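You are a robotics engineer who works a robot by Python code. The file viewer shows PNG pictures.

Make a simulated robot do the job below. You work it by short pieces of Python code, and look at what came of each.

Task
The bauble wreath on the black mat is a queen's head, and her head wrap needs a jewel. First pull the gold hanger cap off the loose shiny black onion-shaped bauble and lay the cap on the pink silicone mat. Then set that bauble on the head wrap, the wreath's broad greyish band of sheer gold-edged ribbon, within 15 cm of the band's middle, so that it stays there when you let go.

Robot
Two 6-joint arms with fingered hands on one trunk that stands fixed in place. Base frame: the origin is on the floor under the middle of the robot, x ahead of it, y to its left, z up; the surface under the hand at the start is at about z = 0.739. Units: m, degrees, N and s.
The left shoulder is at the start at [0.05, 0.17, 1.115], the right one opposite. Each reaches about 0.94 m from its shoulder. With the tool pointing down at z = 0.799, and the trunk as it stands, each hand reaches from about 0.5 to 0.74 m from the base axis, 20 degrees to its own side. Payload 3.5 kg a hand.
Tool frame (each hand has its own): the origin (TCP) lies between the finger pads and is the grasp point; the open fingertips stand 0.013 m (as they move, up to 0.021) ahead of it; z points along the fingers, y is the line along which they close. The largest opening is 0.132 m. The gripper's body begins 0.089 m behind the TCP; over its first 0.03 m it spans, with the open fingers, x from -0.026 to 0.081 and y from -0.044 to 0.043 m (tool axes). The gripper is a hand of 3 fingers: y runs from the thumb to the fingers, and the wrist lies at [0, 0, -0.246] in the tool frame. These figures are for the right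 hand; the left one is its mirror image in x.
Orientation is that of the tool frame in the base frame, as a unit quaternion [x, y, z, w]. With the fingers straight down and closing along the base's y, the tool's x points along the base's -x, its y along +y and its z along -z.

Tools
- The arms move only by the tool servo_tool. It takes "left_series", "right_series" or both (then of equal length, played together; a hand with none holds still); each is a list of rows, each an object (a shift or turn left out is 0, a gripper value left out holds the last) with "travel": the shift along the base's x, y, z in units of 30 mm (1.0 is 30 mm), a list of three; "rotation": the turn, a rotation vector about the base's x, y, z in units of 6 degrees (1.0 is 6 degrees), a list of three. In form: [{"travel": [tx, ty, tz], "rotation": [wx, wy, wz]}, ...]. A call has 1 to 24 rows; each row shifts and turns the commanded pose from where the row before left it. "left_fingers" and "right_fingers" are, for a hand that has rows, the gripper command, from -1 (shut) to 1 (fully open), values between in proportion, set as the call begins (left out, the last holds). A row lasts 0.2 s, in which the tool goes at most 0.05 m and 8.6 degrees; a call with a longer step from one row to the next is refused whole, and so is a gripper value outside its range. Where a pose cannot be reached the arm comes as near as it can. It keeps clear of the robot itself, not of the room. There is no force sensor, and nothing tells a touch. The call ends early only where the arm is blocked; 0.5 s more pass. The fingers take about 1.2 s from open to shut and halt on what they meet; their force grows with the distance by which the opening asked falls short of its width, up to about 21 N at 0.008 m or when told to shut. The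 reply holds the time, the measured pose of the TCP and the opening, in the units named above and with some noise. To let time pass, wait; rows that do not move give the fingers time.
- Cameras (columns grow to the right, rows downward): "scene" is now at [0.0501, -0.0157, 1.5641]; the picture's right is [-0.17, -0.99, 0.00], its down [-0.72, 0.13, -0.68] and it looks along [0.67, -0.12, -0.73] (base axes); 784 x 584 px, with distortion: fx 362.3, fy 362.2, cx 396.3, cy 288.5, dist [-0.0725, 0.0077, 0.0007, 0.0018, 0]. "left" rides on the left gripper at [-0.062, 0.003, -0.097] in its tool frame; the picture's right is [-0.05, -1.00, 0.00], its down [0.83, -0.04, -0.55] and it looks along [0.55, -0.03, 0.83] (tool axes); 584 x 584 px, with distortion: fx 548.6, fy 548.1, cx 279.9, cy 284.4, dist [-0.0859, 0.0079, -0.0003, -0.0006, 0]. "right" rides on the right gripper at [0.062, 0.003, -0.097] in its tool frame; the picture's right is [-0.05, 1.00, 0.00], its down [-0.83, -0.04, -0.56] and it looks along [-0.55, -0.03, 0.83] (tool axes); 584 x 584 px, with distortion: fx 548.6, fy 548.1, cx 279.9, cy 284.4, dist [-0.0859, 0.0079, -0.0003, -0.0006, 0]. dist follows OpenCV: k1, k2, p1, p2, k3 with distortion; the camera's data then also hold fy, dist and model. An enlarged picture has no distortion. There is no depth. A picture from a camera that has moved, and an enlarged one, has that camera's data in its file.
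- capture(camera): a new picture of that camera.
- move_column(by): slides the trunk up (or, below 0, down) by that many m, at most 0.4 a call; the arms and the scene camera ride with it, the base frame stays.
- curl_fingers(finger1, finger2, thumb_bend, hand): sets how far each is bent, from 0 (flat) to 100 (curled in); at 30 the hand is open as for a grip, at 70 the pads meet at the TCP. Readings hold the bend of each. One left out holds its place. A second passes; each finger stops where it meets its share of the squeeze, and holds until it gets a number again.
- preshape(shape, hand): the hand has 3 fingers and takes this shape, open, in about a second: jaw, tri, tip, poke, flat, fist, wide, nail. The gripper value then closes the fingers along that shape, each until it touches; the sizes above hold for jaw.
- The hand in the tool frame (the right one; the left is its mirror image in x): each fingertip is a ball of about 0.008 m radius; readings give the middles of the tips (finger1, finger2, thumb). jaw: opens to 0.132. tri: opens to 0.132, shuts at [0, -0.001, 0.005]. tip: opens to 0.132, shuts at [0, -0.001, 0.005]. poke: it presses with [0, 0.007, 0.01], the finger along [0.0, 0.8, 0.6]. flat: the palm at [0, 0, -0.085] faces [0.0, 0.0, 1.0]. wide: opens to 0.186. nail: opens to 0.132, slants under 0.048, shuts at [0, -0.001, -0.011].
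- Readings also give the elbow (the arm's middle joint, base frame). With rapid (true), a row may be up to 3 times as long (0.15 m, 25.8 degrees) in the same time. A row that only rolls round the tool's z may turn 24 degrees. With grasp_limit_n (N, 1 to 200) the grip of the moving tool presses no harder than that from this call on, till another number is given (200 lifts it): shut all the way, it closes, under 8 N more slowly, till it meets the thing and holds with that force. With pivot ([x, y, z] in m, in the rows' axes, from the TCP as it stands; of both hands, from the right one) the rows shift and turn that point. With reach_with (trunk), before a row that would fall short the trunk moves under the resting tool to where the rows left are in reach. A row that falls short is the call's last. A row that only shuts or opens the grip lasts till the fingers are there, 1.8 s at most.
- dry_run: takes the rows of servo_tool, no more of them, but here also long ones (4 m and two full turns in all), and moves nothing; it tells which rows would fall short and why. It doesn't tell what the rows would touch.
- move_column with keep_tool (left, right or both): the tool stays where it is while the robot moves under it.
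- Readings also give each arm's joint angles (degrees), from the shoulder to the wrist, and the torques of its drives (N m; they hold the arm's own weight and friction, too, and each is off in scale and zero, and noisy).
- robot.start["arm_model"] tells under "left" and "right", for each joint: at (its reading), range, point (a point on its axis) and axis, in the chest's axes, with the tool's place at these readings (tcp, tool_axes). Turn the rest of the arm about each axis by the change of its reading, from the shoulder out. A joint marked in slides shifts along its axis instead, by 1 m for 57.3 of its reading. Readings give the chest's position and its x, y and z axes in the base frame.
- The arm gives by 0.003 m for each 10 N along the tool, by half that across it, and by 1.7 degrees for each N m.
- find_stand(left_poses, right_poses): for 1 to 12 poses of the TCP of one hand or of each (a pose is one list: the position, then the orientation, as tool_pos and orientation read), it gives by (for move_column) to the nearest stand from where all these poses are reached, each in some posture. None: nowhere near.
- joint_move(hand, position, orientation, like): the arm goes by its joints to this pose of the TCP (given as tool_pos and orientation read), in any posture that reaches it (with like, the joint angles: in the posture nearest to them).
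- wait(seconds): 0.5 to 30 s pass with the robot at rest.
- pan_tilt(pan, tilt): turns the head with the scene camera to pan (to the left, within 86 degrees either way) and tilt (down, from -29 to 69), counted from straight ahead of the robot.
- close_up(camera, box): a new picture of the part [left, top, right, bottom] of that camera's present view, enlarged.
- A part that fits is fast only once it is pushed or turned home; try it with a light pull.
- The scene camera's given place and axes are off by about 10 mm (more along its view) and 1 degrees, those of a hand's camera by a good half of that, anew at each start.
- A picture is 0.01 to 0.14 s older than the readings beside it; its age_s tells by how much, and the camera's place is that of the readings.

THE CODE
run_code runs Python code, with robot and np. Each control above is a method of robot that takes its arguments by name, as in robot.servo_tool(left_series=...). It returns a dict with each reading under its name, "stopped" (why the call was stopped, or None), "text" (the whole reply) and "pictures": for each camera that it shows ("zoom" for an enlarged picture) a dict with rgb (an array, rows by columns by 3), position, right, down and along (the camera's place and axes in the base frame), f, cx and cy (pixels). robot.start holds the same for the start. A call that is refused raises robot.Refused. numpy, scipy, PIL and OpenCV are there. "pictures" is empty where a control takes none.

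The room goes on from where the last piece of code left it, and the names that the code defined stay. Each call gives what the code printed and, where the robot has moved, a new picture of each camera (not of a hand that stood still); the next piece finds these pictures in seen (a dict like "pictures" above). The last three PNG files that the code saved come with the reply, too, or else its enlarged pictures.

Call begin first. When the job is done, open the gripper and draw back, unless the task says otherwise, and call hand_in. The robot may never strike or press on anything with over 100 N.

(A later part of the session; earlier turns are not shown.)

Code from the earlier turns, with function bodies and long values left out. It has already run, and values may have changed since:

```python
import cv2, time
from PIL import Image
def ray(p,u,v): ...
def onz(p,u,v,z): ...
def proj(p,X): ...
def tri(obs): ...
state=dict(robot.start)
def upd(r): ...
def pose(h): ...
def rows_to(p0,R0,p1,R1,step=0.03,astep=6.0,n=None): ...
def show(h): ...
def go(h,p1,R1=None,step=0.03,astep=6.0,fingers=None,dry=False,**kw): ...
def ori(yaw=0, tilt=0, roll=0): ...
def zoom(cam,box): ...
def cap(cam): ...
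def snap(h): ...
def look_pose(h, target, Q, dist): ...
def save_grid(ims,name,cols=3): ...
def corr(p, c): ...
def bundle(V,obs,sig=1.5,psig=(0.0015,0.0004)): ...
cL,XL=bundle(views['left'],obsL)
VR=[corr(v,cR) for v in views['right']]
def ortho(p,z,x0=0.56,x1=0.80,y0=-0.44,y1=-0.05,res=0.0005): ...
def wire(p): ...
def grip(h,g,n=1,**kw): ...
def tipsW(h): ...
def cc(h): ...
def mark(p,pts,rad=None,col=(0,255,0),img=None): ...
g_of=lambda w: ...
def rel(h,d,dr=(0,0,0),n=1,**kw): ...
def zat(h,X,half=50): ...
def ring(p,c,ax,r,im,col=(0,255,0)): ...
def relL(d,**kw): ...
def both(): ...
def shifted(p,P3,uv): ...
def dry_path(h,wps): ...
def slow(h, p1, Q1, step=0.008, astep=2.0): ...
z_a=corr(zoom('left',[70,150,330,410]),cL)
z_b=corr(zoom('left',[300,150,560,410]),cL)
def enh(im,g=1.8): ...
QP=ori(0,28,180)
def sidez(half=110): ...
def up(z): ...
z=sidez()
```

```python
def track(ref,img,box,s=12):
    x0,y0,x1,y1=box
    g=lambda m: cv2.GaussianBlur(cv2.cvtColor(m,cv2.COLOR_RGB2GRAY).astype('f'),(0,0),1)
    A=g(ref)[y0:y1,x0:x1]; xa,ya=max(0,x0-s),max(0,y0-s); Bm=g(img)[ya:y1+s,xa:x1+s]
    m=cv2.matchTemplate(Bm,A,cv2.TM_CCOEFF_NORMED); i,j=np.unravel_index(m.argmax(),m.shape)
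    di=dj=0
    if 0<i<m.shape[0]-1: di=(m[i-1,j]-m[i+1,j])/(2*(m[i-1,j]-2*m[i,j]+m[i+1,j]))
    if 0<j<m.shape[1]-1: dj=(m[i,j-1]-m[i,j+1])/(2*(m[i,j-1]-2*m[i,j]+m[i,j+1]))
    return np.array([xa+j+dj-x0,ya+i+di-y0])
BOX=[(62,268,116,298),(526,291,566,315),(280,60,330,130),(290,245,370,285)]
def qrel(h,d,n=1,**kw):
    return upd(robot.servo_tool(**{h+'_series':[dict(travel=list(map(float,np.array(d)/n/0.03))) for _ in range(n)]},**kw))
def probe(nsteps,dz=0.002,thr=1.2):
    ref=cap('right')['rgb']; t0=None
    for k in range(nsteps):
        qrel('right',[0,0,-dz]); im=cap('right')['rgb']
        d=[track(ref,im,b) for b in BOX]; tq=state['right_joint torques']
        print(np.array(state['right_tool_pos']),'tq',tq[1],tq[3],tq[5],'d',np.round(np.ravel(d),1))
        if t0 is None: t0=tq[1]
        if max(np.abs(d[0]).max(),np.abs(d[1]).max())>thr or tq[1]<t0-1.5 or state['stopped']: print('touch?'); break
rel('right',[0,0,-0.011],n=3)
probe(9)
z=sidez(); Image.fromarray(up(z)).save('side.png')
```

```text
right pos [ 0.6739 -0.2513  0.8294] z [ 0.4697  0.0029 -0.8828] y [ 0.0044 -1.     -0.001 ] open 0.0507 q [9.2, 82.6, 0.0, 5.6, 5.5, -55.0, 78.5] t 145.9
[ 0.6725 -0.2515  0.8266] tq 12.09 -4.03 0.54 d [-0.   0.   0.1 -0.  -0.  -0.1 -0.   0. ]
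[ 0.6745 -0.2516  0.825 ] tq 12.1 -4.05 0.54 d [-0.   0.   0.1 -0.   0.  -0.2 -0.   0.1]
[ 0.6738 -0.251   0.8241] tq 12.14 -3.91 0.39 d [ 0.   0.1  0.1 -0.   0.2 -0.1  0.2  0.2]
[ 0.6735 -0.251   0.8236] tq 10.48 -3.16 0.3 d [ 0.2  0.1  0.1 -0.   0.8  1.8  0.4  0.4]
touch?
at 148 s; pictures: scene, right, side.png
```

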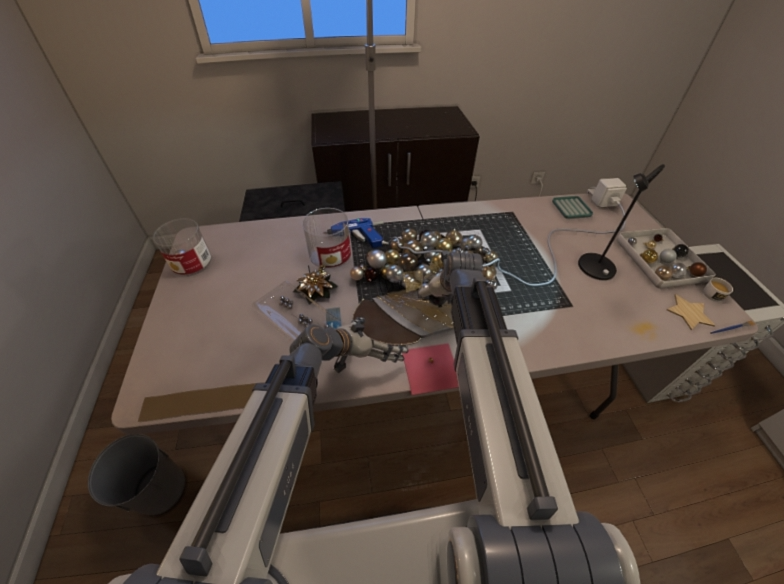

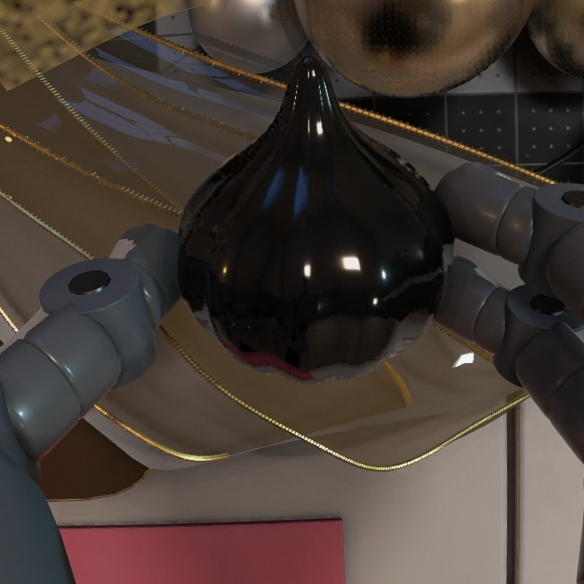

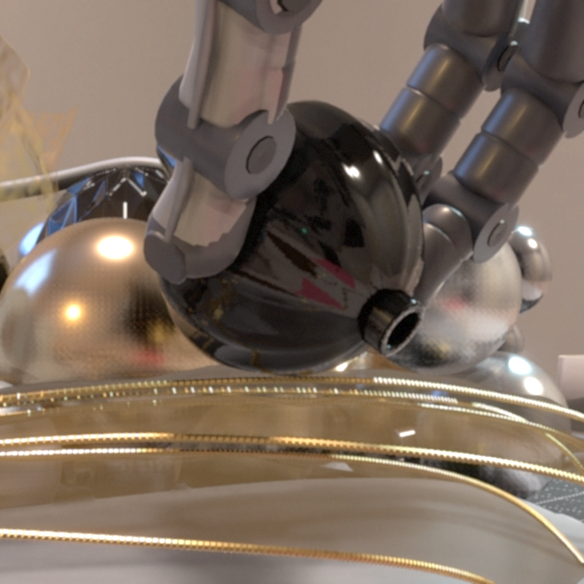

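```python
CMD=np.array([0.6735,-0.2513,0.8294-0.008])   # running sum of commanded moves
def mv(p,step=0.012):
    global CMD
    d=np.array(p)-CMD; n=max(1,int(np.ceil(np.linalg.norm(d)/step))); r=qrel('right',d,n); CMD=np.array(p,float); return r
HM=[]
def touch(x,y,ztop=0.834,zstart=0.829,zmin=0.795,verbose=False):
    mv([CMD[0],CMD[1],ztop]); mv([x,y,ztop]); mv([x,y,zstart],0.003)
    base=[state['right_joint torques'][1]]; log=[]
    while CMD[2]>zmin:
        mv(CMD-[0,0,0.001]); t=state['right_joint torques'][1]; b=np.median(base[-4:]); log.append((round(CMD[2],4),t))
        if t<b-0.8 or state['stopped']: break
        base.append(t)
    zc=CMD[2]+(b-t)/0.62*0.0006
    print((x,y),'cmd',round(CMD[2],4),'drop',round(b-t,2),'zc',round(zc,4),'meas',state['right_tool_pos'],'open',state['right_opening'], log[-4:] if not verbose else log)
    HM.append((x,y,zc,state['right_tool_pos'][2]))
    mv([x,y,CMD[2]+0.005])
touch(0.6735,-0.2513,verbose=True)
touch(0.685,-0.2513)
touch(0.695,-0.245)
touch(0.660,-0.2513)
z=sidez(); Image.fromarray(up(z)).save('side.png')
```

```text
(0.6735, -0.2513) cmd 0.822 drop 1.48 zc 0.8234 meas [0.6723, -0.2514, 0.8239] open 0.0507 [(np.float64(0.828), 12.12), (np.float64(0.827), 12.17), (np.float64(0.826), 12.12), (np.float64(0.825), 12.28), (np.float64(0.824), 12.06), (np.float64(0.823), 11.61), (np.float64(0.822), 10.61)]
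(0.685, -0.2513) cmd 0.823 drop 1.38 zc 0.8243 meas [0.685, -0.2507, 0.8243] open 0.0507 [(np.float64(0.826), 12.49), (np.float64(0.825), 12.42), (np.float64(0.824), 13.15), (np.float64(0.823), 11.21)]
(0.695, -0.245) cmd 0.821 drop 1.16 zc 0.8221 meas [0.6948, -0.2441, 0.8219] open 0.0513 [(np.float64(0.824), 12.48), (np.float64(0.823), 12.67), (np.float64(0.822), 12.41), (np.float64(0.821), 11.41)]
(0.66, -0.2513) cmd 0.82 drop 1.25 zc 0.8212 meas [0.6594, -0.2511, 0.8213] open 0.0511 [(np.float64(0.823), 11.79), (np.float64(0.822), 11.84), (np.float64(0.821), 11.82), (np.float64(0.82), 10.57)]
at 173 s; pictures: scene, right, side.png
```

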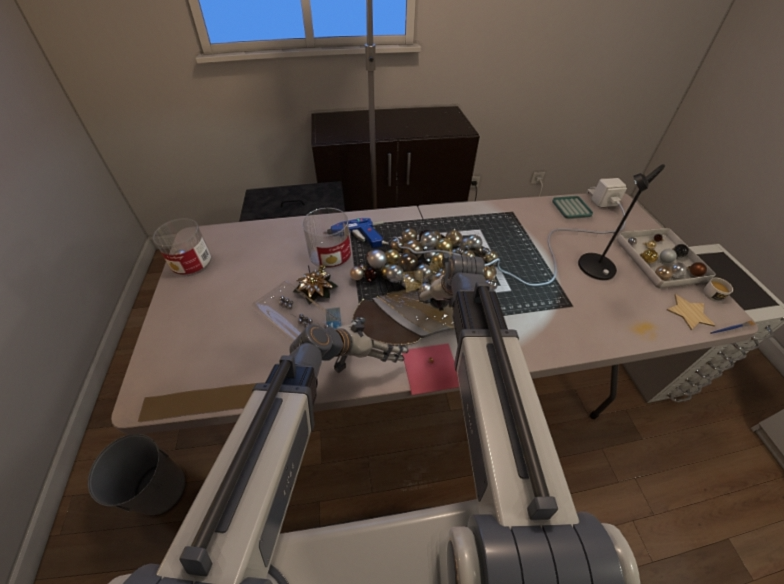

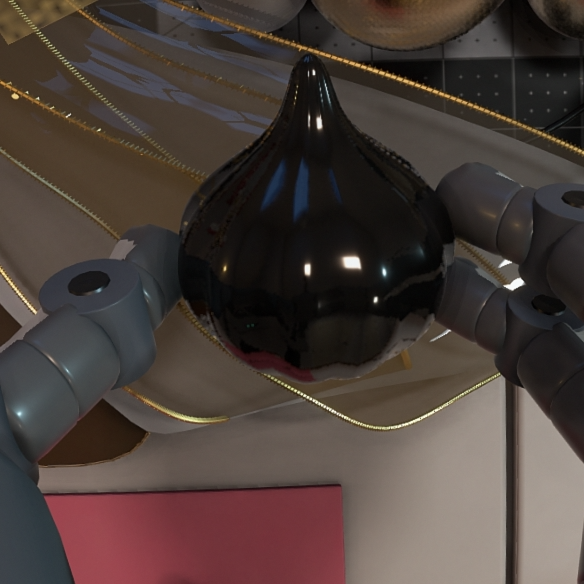

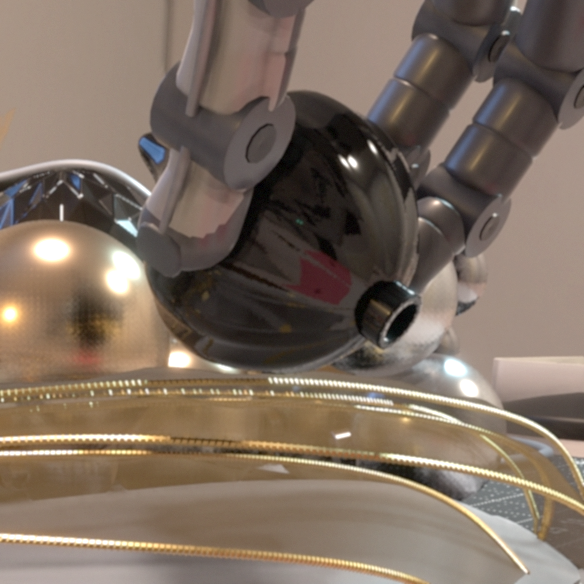

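```python
O=np.array([0.685,-0.2513]); U=np.array([-0.42,-0.907]); V=np.array([0.907,-0.42])
for u,v in [(-0.04,0),(-0.02,0),(0,0.008),(0.02,0.008),(0.02,0),(0.02,-0.012),(0.04,0),(0.04,0.012)]:
    x,y=np.round(O+u*U+v*V,4); touch(float(x),float(y),ztop=0.833,zstart=0.828)
for x,y,zc,zm in HM: print('u %.3f v %.3f  z %.4f  meas %.4f'%((np.array([x,y])-O)@U,(np.array([x,y])-O)@V,zc,zm))
```

```text
(0.7018, -0.215) cmd 0.818 drop 1.93 zc 0.8199 meas [0.7007, -0.2141, 0.8192] open 0.051 [(np.float64(0.821), 12.59), (np.float64(0.82), 12.59), (np.float64(0.819), 12.11), (np.float64(0.818), 10.66)]
(0.6934, -0.2332) cmd 0.821 drop 0.85 zc 0.8218 meas [0.6926, -0.2314, 0.8211] open 0.0505 [(np.float64(0.824), 12.52), (np.float64(0.823), 12.49), (np.float64(0.822), 12.45), (np.float64(0.821), 11.64)]
(0.6923, -0.2547) cmd 0.822 drop 2.25 zc 0.8242 meas [0.6913, -0.2544, 0.8226] open 0.0505 [(np.float64(0.825), 12.54), (np.float64(0.824), 12.52), (np.float64(0.823), 12.28), (np.float64(0.822), 10.28)]
(0.6839, -0.2728) cmd 0.822 drop 1.32 zc 0.8233 meas [0.6837, -0.2723, 0.8233] open 0.0505 [(np.float64(0.825), 12.44), (np.float64(0.824), 12.36), (np.float64(0.823), 12.35), (np.float64(0.822), 11.04)]
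(0.6766, -0.2694) cmd 0.822 drop 1.59 zc 0.8235 meas [0.6755, -0.2695, 0.8228] open 0.05 [(np.float64(0.825), 12.29), (np.float64(0.824), 12.17), (np.float64(0.823), 11.83), (np.float64(0.822), 10.64)]
(0.6657, -0.2644) cmd 0.822 drop 1.46 zc 0.8234 meas [0.6645, -0.2639, 0.8232] open 0.0504 [(np.float64(0.825), 12.02), (np.float64(0.824), 12.05), (np.float64(0.823), 12.01), (np.float64(0.822), 10.58)]
(0.6682, -0.2876) cmd 0.822 drop 1.52 zc 0.8235 meas [0.668, -0.2881, 0.8227] open 0.0507 [(np.float64(0.825), 12.24), (np.float64(0.824), 12.24), (np.float64(0.823), 11.66), (np.float64(0.822), 10.65)]
(0.6791, -0.2926) cmd 0.821 drop 1.9 zc 0.8228 meas [0.6783, -0.2921, 0.8228] open 0.0509 [(np.float64(0.824), 12.36), (np.float64(0.823), 12.52), (np.float64(0.822), 12.41), (np.float64(0.821), 10.54)]
u 0.005 v -0.010  z 0.8234  meas 0.8239
u 0.000 v 0.000  z 0.8243  meas 0.8243
u -0.010 v 0.006  z 0.8221  meas 0.8219
u 0.011 v -0.023  z 0.8212  meas 0.8213
u -0.040 v -0.000  z 0.8199  meas 0.8192
u -0.020 v 0.000  z 0.8218  meas 0.8211
u 0.000 v 0.008  z 0.8242  meas 0.8226
u 0.020 v 0.008  z 0.8233  meas 0.8233
u 0.020 v -0.000  z 0.8235  meas 0.8228
u 0.020 v -0.012  z 0.8234  meas 0.8232
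u 0.040 v 0.000  z 0.8235  meas 0.8227
u 0.040 v 0.012  z 0.8228  meas 0.8228
at 222 s; pictures: scene, right
```

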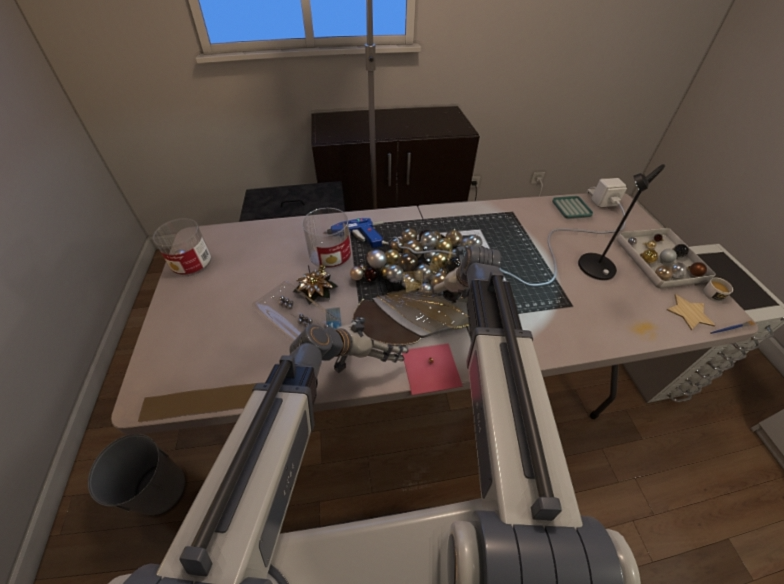

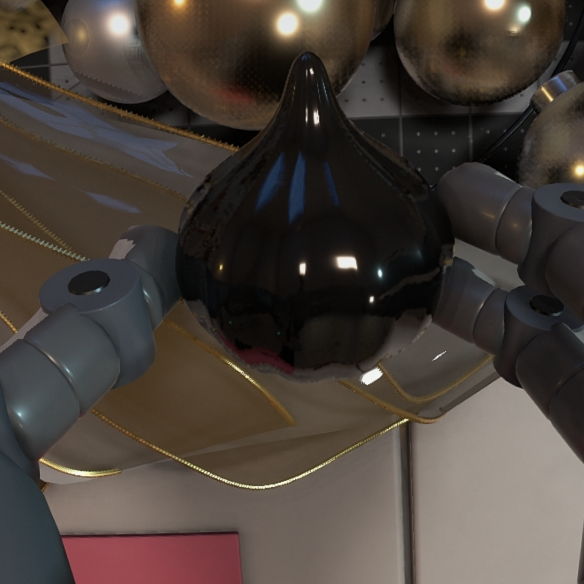

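```python
mv([0.672,-0.278,0.86])
QP=ori(62,28,180)
go('right',[0.672,-0.278,0.86],QP,dry=True)
r=go('right',[0.672,-0.278,0.86],QP,astep=5)
r=go('right',[0.672,-0.278,0.84],QP,step=0.008)
P=[]
for i in range(3): qrel('right',[0,0,0]); P.append(state['right_tool_pos'])
CMD=np.mean(P,0); print(CMD, tipsW('right'))
z=sidez(); Image.fromarray(up(z)).save('side.png')
```

```text
every row is in reach
right fingertips at the last pose, as now bent (base frame): [[0.709, -0.283, 0.862], [0.698, -0.302, 0.851], [0.644, -0.261, 0.857]]
right pos [ 0.6723 -0.2783  0.8611] z [ 0.2193  0.4119 -0.8845] y [ 0.8818 -0.4716 -0.001 ] open 0.0513 q [20.3, 86.7, 0.0, 10.7, 27.7, -83.5, 5.4] t 226.7
right pos [ 0.6731 -0.2793  0.8416] z [ 0.2261  0.4117 -0.8828] y [ 0.8815 -0.4721  0.0056] open 0.0513 q [20.4, 84.8, 0.0, 10.7, 28.0, -81.5, 4.3] t 227.7
[ 0.6731 -0.2793  0.8416] [[ 0.7097 -0.2842  0.8428]
 [ 0.6991 -0.3023  0.8317]
 [ 0.6441 -0.2614  0.8373]]
at 229 s; pictures: scene, right, side.png
```

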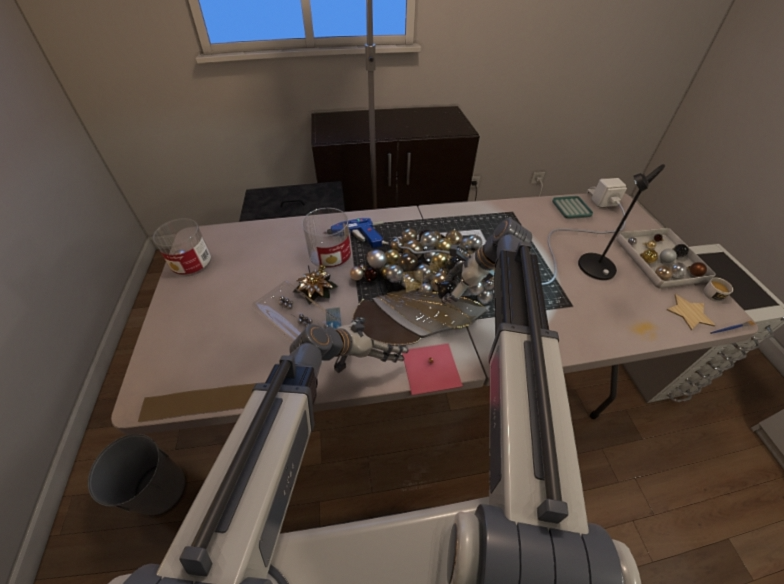

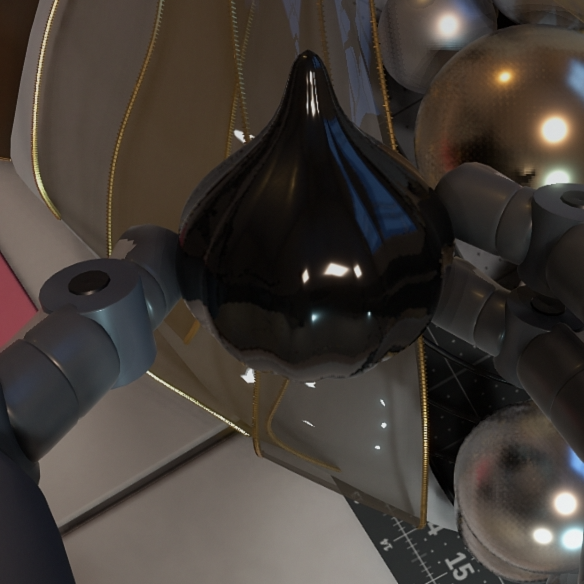

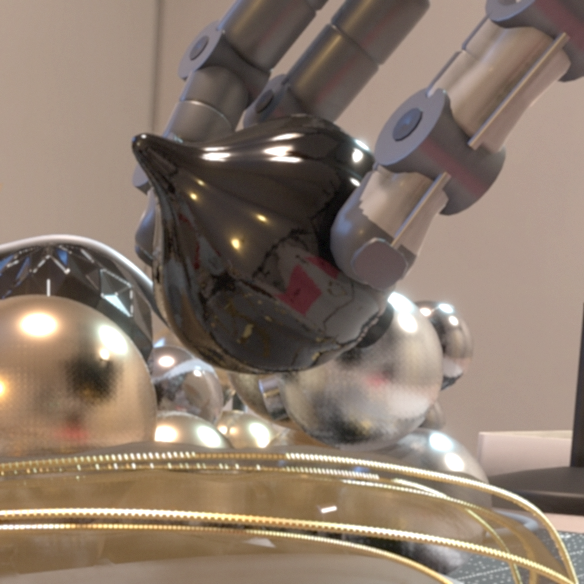

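```python
mv([0.676,-0.275,0.836]); mv([0.676,-0.275,0.829],0.003)
base=[state['right_joint torques'][1]]
while CMD[2]>0.817:
    mv(CMD-[0,0,0.0007]); t=state['right_joint torques'][1]; b=np.median(base[-5:]); print(CMD,t,state['right_tool_pos'])
    if t<b-0.5 or state['stopped']: break
    base.append(t)
z0=sidez(); Image.fromarray(up(z0)).save('side.png'); Rb=cc('right')
```

```text
[ 0.676  -0.275   0.8283] 13.87 [0.6764, -0.2754, 0.8273]
[ 0.676  -0.275   0.8276] 13.84 [0.6753, -0.2743, 0.8244]
[ 0.676  -0.275   0.8269] 13.92 [0.6756, -0.2739, 0.8258]
[ 0.676  -0.275   0.8262] 13.89 [0.6757, -0.2757, 0.8252]
[ 0.676  -0.275   0.8255] 13.82 [0.6761, -0.2757, 0.8239]
[ 0.676  -0.275   0.8248] 12.53 [0.675, -0.2757, 0.8219]
at 233 s; pictures: scene, right, side.png
```

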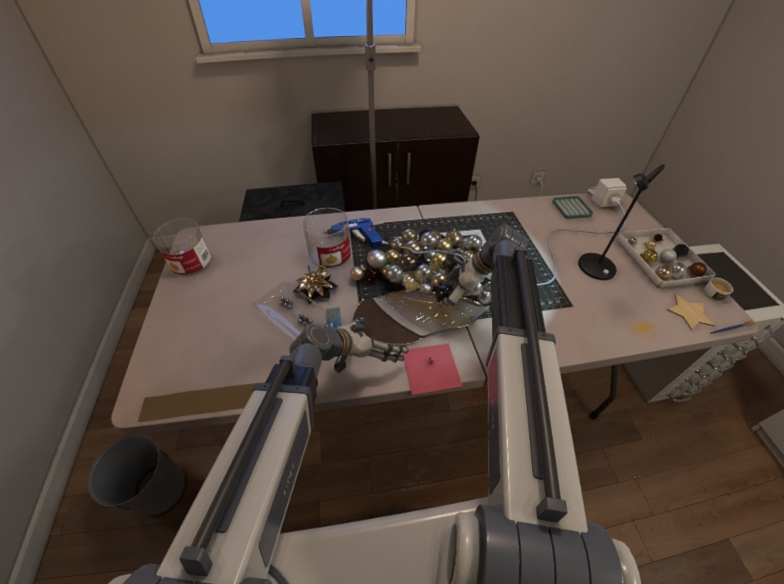

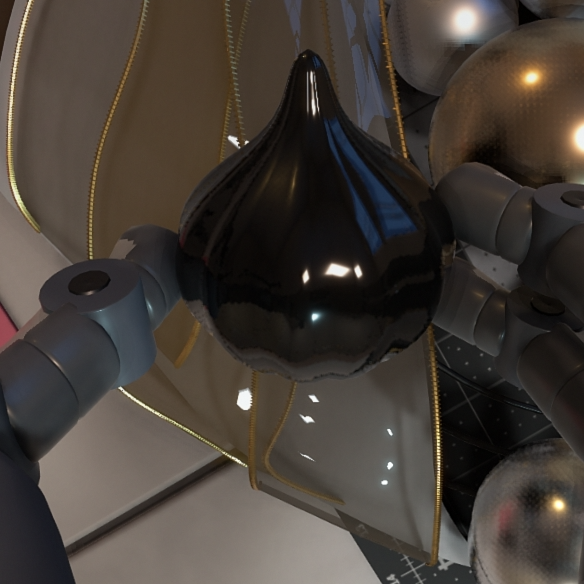

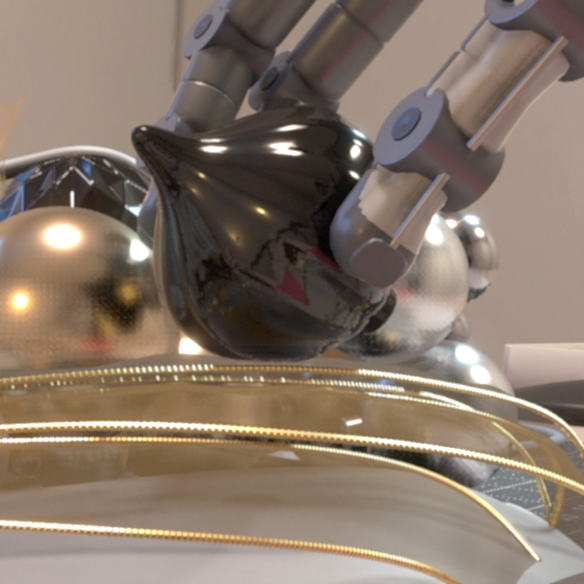

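```python
grip('right',-1,n=2,grasp_limit_n=2)
i1=cap('right')['rgb']
grip('right',g_of(0.059),n=1)
i2=cap('right')['rgb']
print(state['right_joint torques'])
z1_=sidez(); save_grid([i1,i2,up(z1_)],'side.png')
```

```text
right g -1 open 0.0523 bend [54.0, 55.0, 54.0] tips [[0.0116, 0.0346, 0.0049], [-0.0118, 0.0337, 0.0051], [0.0, -0.0345, 0.0047]]
right g -0.10606060606060619 open 0.0579 bend [52.0, 53.0, 53.0] tips [[0.0115, 0.0381, 0.004], [-0.0115, 0.0369, 0.0048], [0.0002, -0.0383, 0.0035]]
[0.85, 14.26, -0.51, -3.4, 0.4, 0.03, 0.17]
at 235 s; pictures: scene, right, side.png
```

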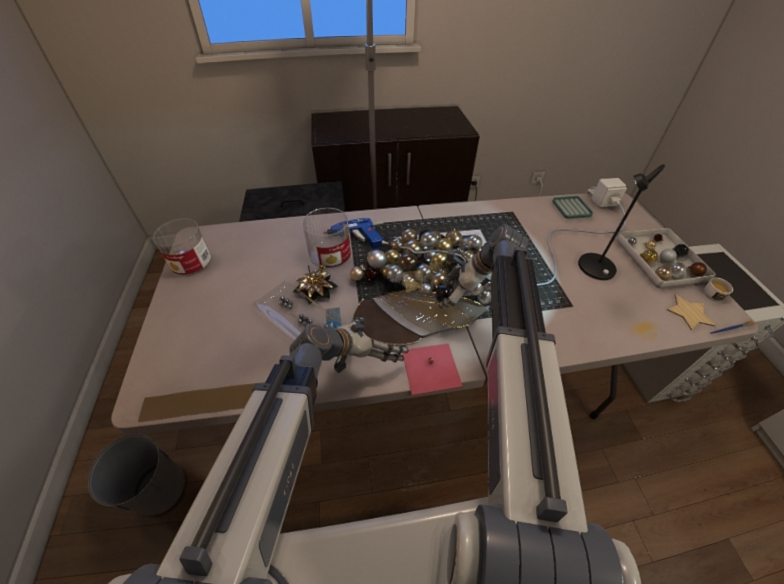

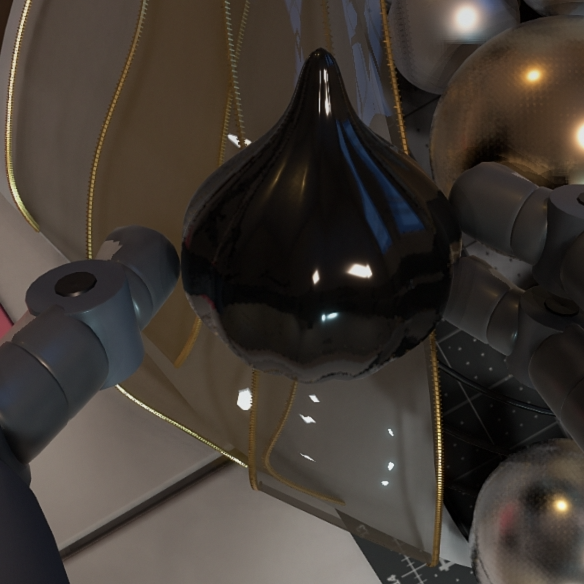

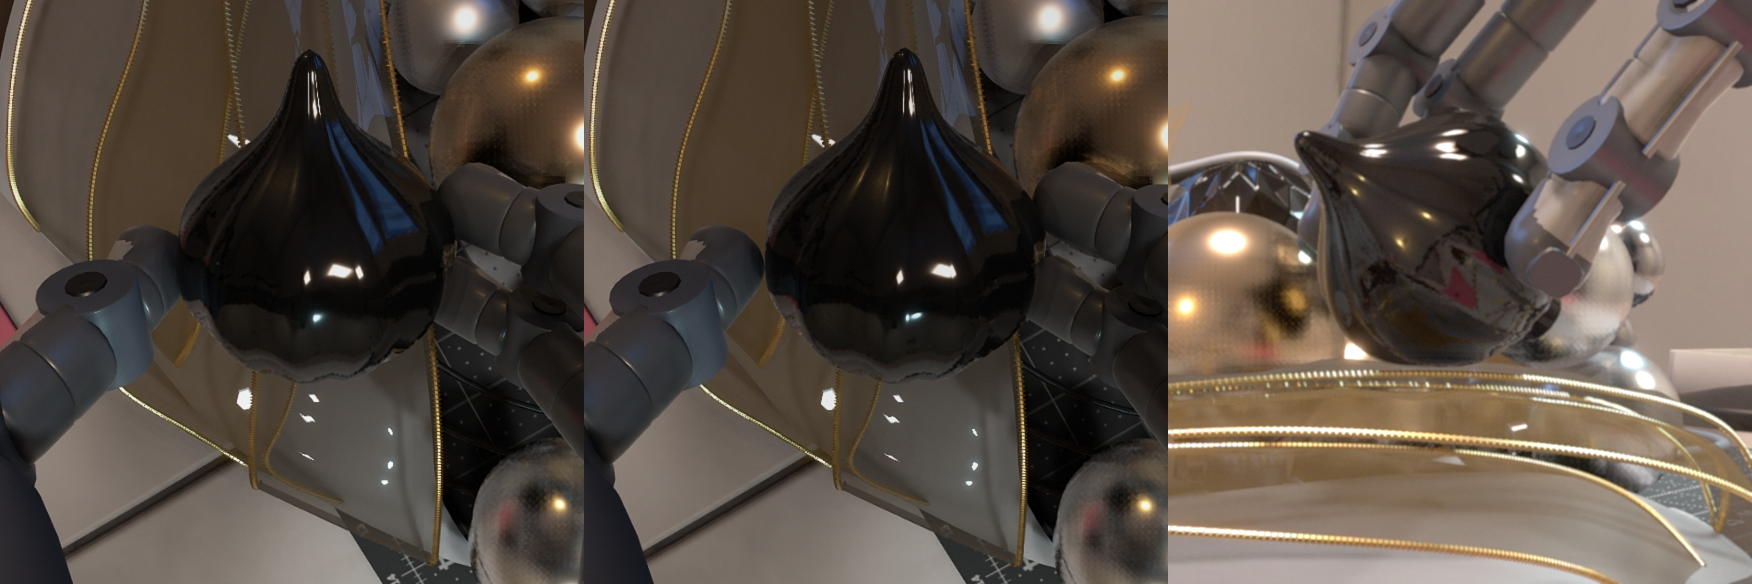

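```python
i2=cap('right')['rgb']
grip('right',g_of(0.066),n=1)
i3=cap('right')['rgb']
upd(robot.wait(seconds=6))
i4=cap('right')['rgb']
bx=[(290,45,345,130),(290,250,390,290)]
print([track(i2,i3,b) for b in bx],[track(i3,i4,b) for b in bx])
save_grid([i2,i3,i4],'side.png')
```

```text
right g 0.0 open 0.0647 bend [50.0, 50.0, 50.0] tips [[0.0121, 0.0404, 0.0048], [-0.0114, 0.0402, 0.0054], [0.0004, -0.0402, 0.0033]]
[array([12, 12]), array([-12,  12])] [array([ 1.9188, -0.3507]), array([ 1.979 , -0.1284])]
at 241 s; pictures: scene, right, side.png
```

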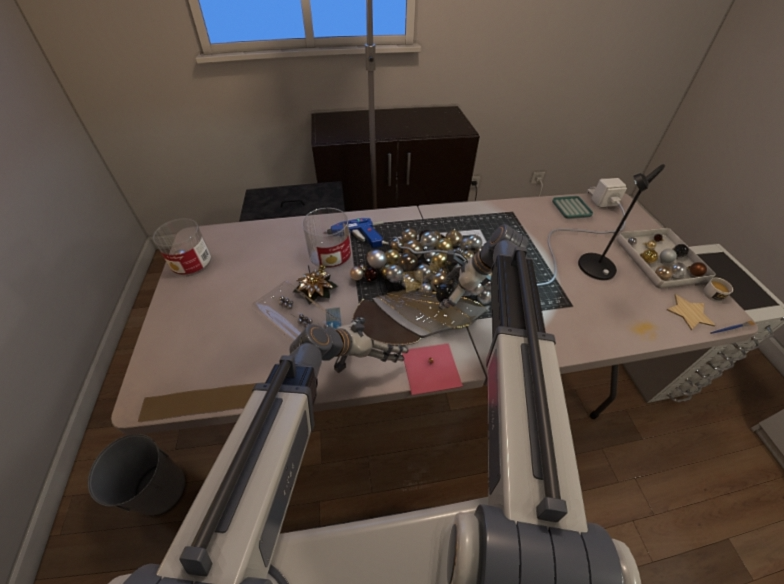

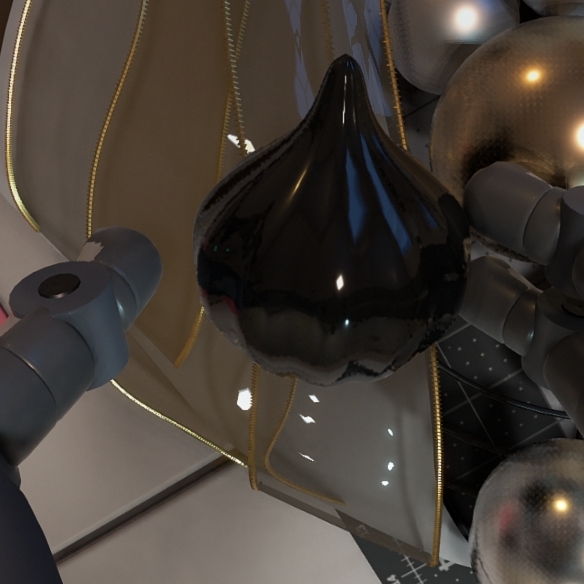

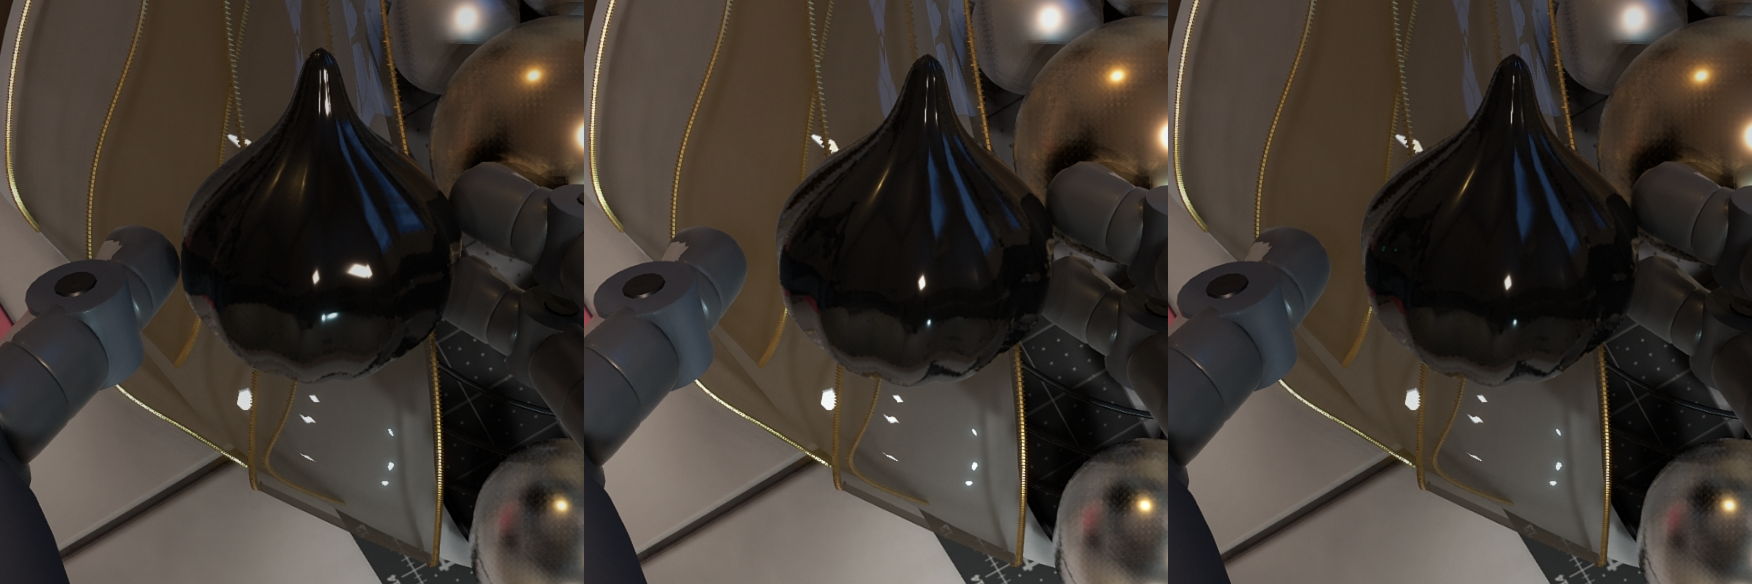

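```python
za=zoom('right',[380,140,560,360])
grip('right',g_of(0.072),n=1)
i5=cap('right')['rgb']
upd(robot.wait(seconds=4))
i6=cap('right')['rgb']
bx=[(320,50,375,130),(300,260,390,340)]
print([track(i4,i5,b,25) for b in bx],[track(i5,i6,b,25) for b in bx], state['right_joint torques'])
save_grid([i4,i6,up(sidez())],'side.png')
```

```text
right g 0.09090909090909083 open 0.0709 bend [49.0, 49.0, 48.0] tips [[0.0119, 0.0431, 0.0054], [-0.0125, 0.0433, 0.0049], [-0.0007, -0.0455, 0.0033]]
[array([24.1462,  9.4729]), array([23.0774,  5.9479])] [array([-1.1719, -2.5702]), array([-0.7402, -3.2625])] [-0.23, 14.04, -0.51, -1.48, 0.55, 0.47, 0.17]
at 246 s; pictures: scene, right, side.png
```

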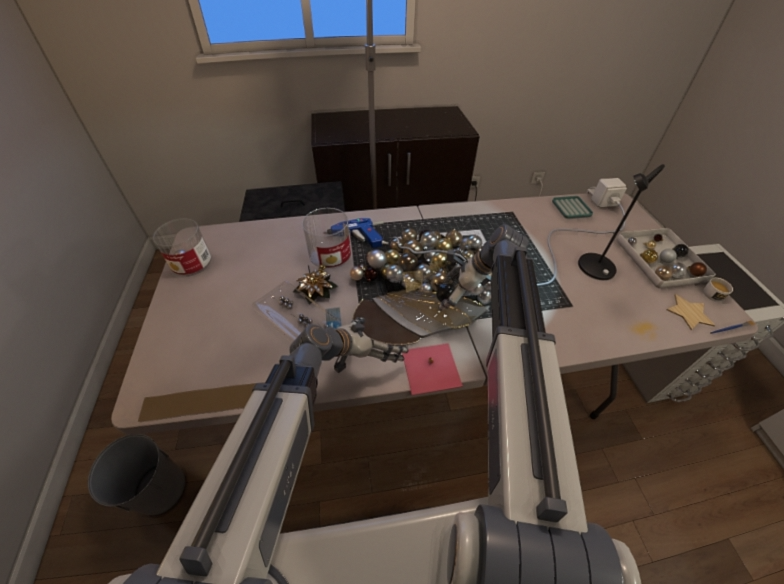

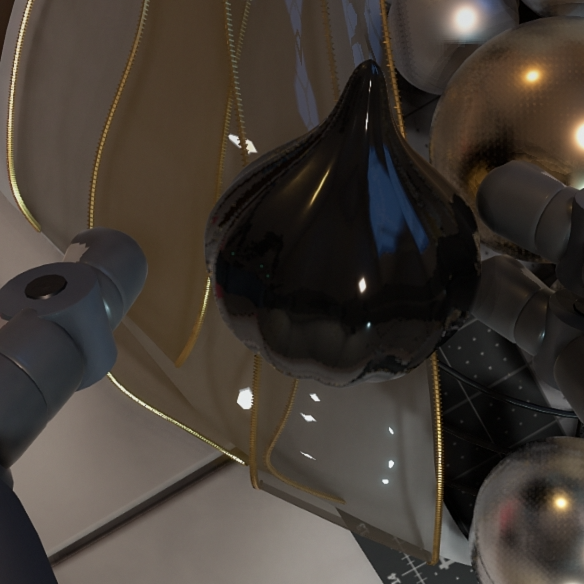

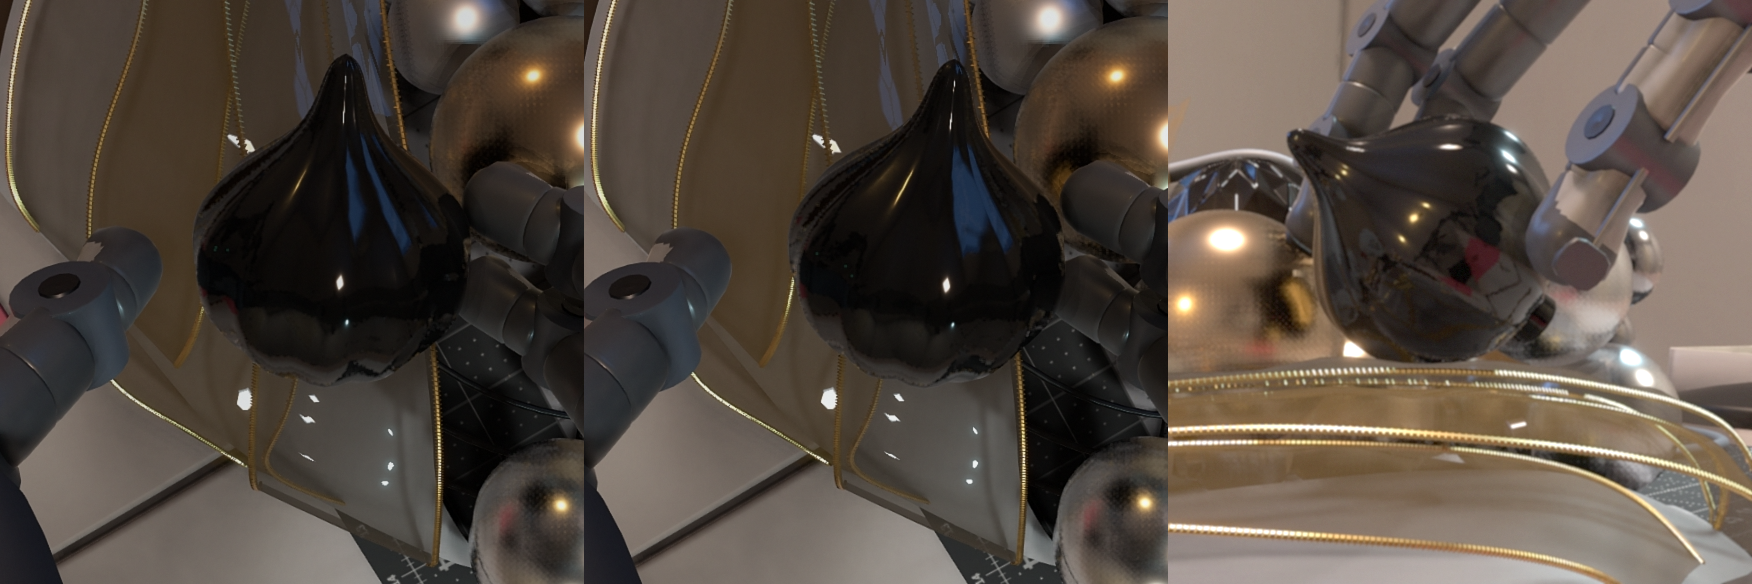

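```python
grip('right',g_of(0.064)); i1=cap('right')['rgb']
grip('right',g_of(0.058)); i2=cap('right')['rgb']
grip('right',-1,n=2,grasp_limit_n=4); 
grip('right',-1,n=1,grasp_limit_n=8); i3=cap('right')['rgb']
mv(CMD+[0,0,0.006],0.003); i4=cap('right')['rgb']
save_grid([i1,i2,i3,i4],'side.png',2)
```

```text
right g -0.030303030303030276 open 0.0641 bend [50.0, 50.0, 51.0] tips [[0.0118, 0.0397, 0.0056], [-0.0114, 0.0397, 0.0054], [0.0, -0.0413, 0.0039]]
right g -0.12121212121212122 open 0.0583 bend [52.0, 52.0, 53.0] tips [[0.012, 0.0372, 0.0057], [-0.0115, 0.0384, 0.0057], [-0.0002, -0.0374, 0.0038]]
right g -1 open 0.0511 bend [54.0, 54.0, 55.0] tips [[0.0126, 0.0353, 0.0061], [-0.0126, 0.0343, 0.0042], [-0.0002, -0.034, 0.0034]]
right g -1 open 0.0511 bend [54.0, 55.0, 55.0] tips [[0.0121, 0.0355, 0.005], [-0.0118, 0.0324, 0.0054], [-0.0002, -0.034, 0.0034]]
at 251 s; pictures: scene, right, side.png
```

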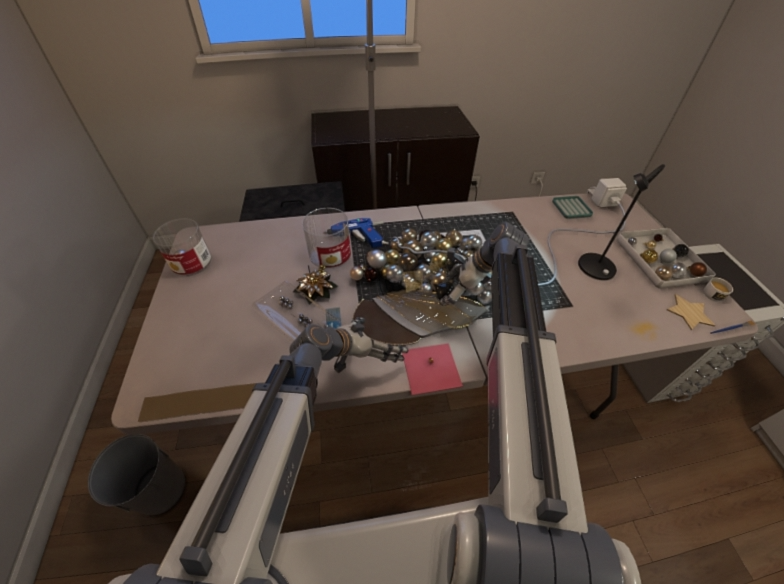

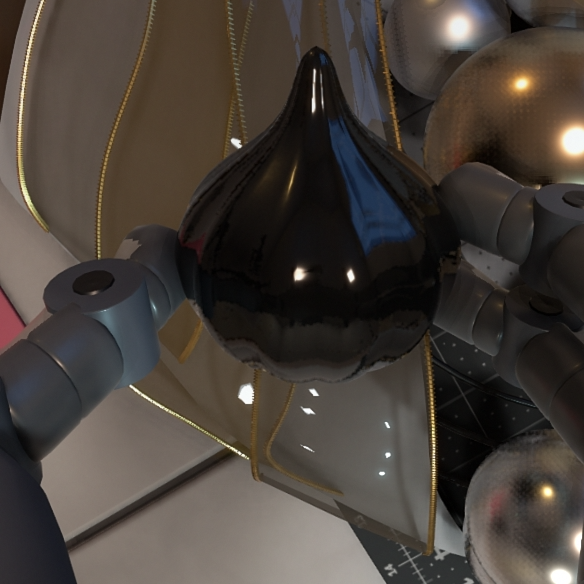

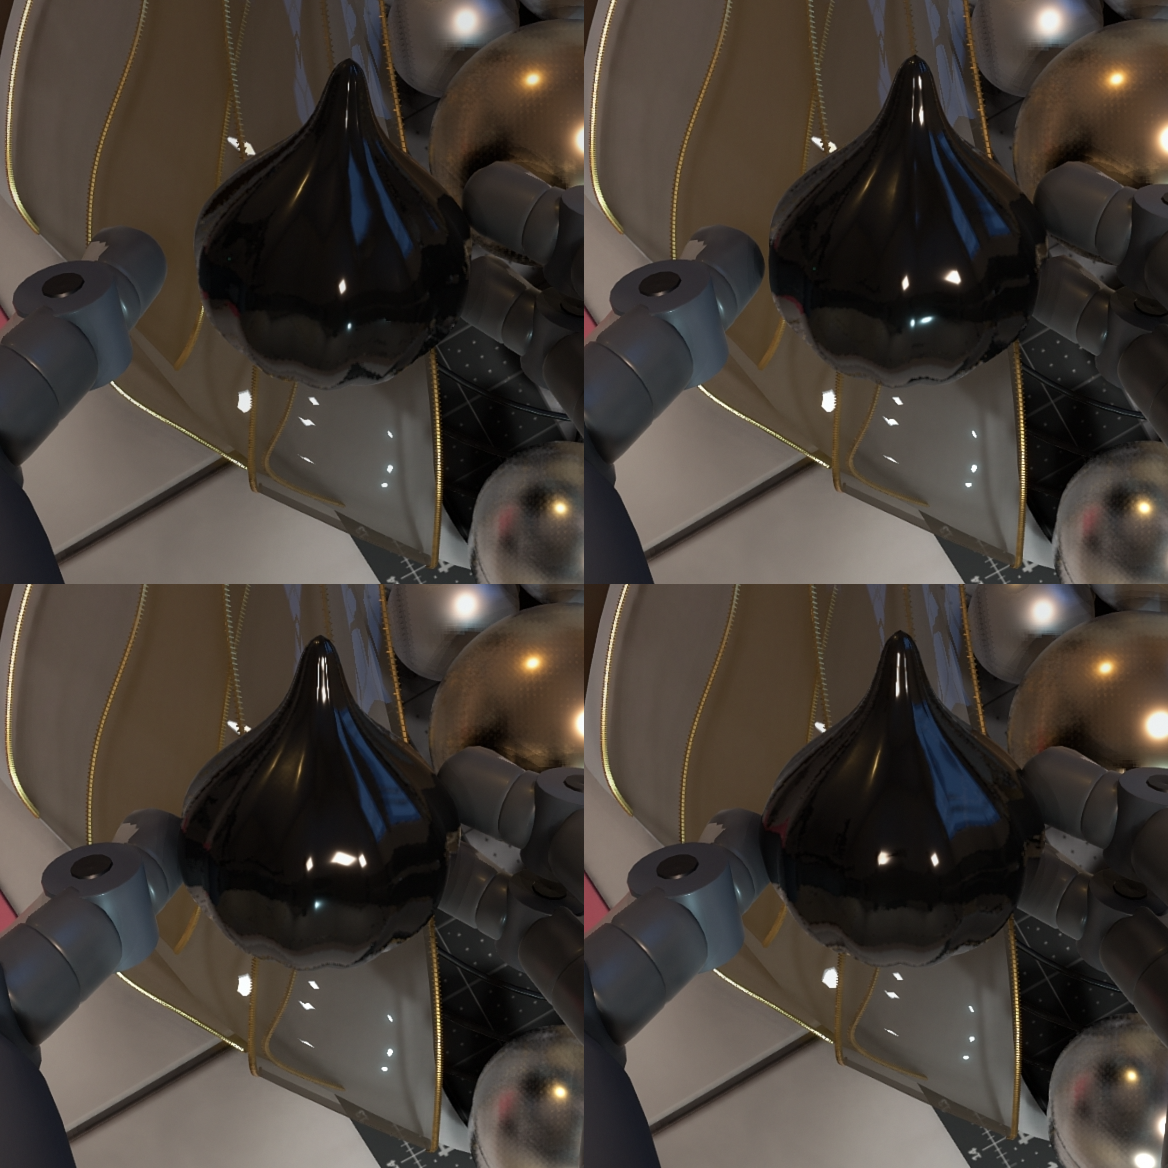

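```python
i1=cap('right')['rgb']; upd(robot.wait(seconds=5)); i2=cap('right')['rgb']
print([track(i1,i2,b) for b in [(290,45,345,130),(280,250,390,300)]], state['right_fingertips'])
balls=dict(G={0:(147,313,48),1:(227,393,44),2:(353,385,44),3:(439,274,52),4:(368,148,58),5:(214,160,56)},
S1={0:(205,326,26),1:(293,362,22),2:(374,317,24),3:(388,217,27),4:(279,156,33),5:(203,212,30)},
S2={0:(157,388,36),1:(296,424,32),2:(437,357,36),3:(457,178,45),4:(279,78,50),5:(125,182,42)},
S3={2:(450,283,30),3:(385,130,37),4:(203,108,42),5:(128,250,36)},
S4={0:(57,190,49),1:(75,385,38),2:(249,474,33),3:(465,421,37),4:(548,215,45),5:(363,58,52)},
G2={0:(72,225,41),1:(143,373,32),2:(305,421,27),3:(467,326,31),4:(473,133,44),5:(280,48,46)},
S5={0:(240,452,35),1:(420,425,35),2:(521,263,42),3:(388,52,50),4:(108,92,51),5:(74,296,39)})
HB={}
for n,o in balls.items():
    X,e=tri([(VR[i],a,b) for i,(a,b,c) in o.items()]); rr=np.median([c/548.6*((X-VR[i]['position'])@VR[i]['along']) for i,(a,b,c) in o.items()])
    HB[n]=(X,rr); print(n,X,'r %.4f'%rr,'u %.3f v %.3f'%((X[:2]-O)@U,(X[:2]-O)@V),np.round(e,4))
```

```text
[array([-0.1412, -0.0608]), array([-0.1529, -0.0549])] [[0.0121, 0.0337, 0.0054], [-0.0118, 0.0313, 0.0058], [-0.0001, -0.0332, 0.0037]]
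G [ 0.7469 -0.2823  0.796 ] r 0.0306 u 0.002 v 0.069 [0.0013 0.0014 0.0016 0.0005 0.0008 0.0011]
S1 [ 0.7498 -0.2383  0.7715] r 0.0172 u -0.039 v 0.053 [0.0021 0.0025 0.0026 0.0025 0.0044 0.0015]
S2 [ 0.789  -0.2393  0.8013] r 0.0246 u -0.055 v 0.089 [0.0041 0.0008 0.0016 0.0016 0.0013 0.0026]
S3 [ 0.7797 -0.1936  0.7812] r 0.0222 u -0.092 v 0.062 [0.0024 0.0032 0.0052 0.0035]
S4 [ 0.6981 -0.3688  0.8149] r 0.0234 u 0.101 v 0.061 [0.0008 0.0013 0.0012 0.0021 0.0012 0.0015]
G2 [ 0.7483 -0.349   0.7739] r 0.0239 u 0.062 v 0.098 [0.0013 0.0022 0.0046 0.002  0.0031 0.002 ]
S5 [ 0.7915 -0.1522  0.8074] r 0.0252 u -0.135 v 0.055 [0.0015 0.002  0.0019 0.0014 0.0016 0.0001]
at 256 s; pictures: scene
```

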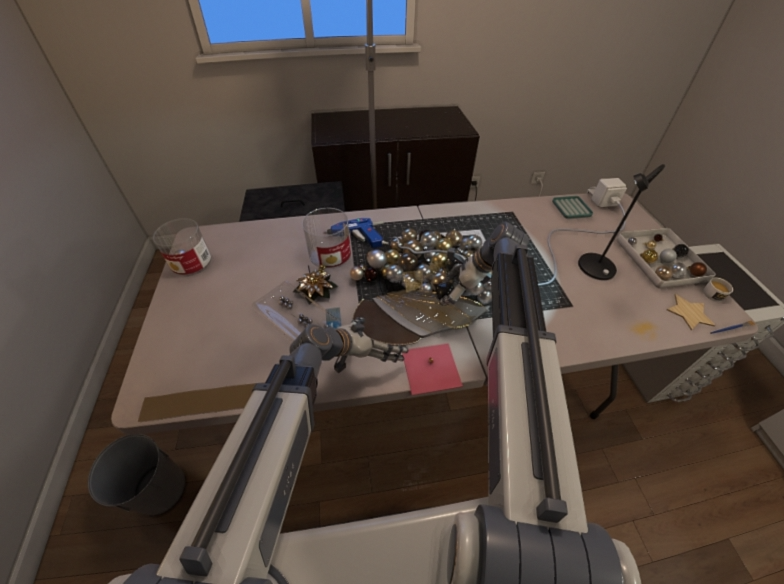

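```python
mv([0.676,-0.275,0.832])
ZB=[110,240,330,460]
def sz(): return corr(zoom('left',ZB),cL)
ref=sz(); refCMD=CMD.copy()
Image.fromarray(ref['rgb']).save('side.png')
pr,Qr=pose('right'); print(proj(ref,pr+Qr.apply([0.01,-0.05,-0.015])))
```

```text
[119.7777 471.5852]
at 257 s; pictures: scene, side.png
```

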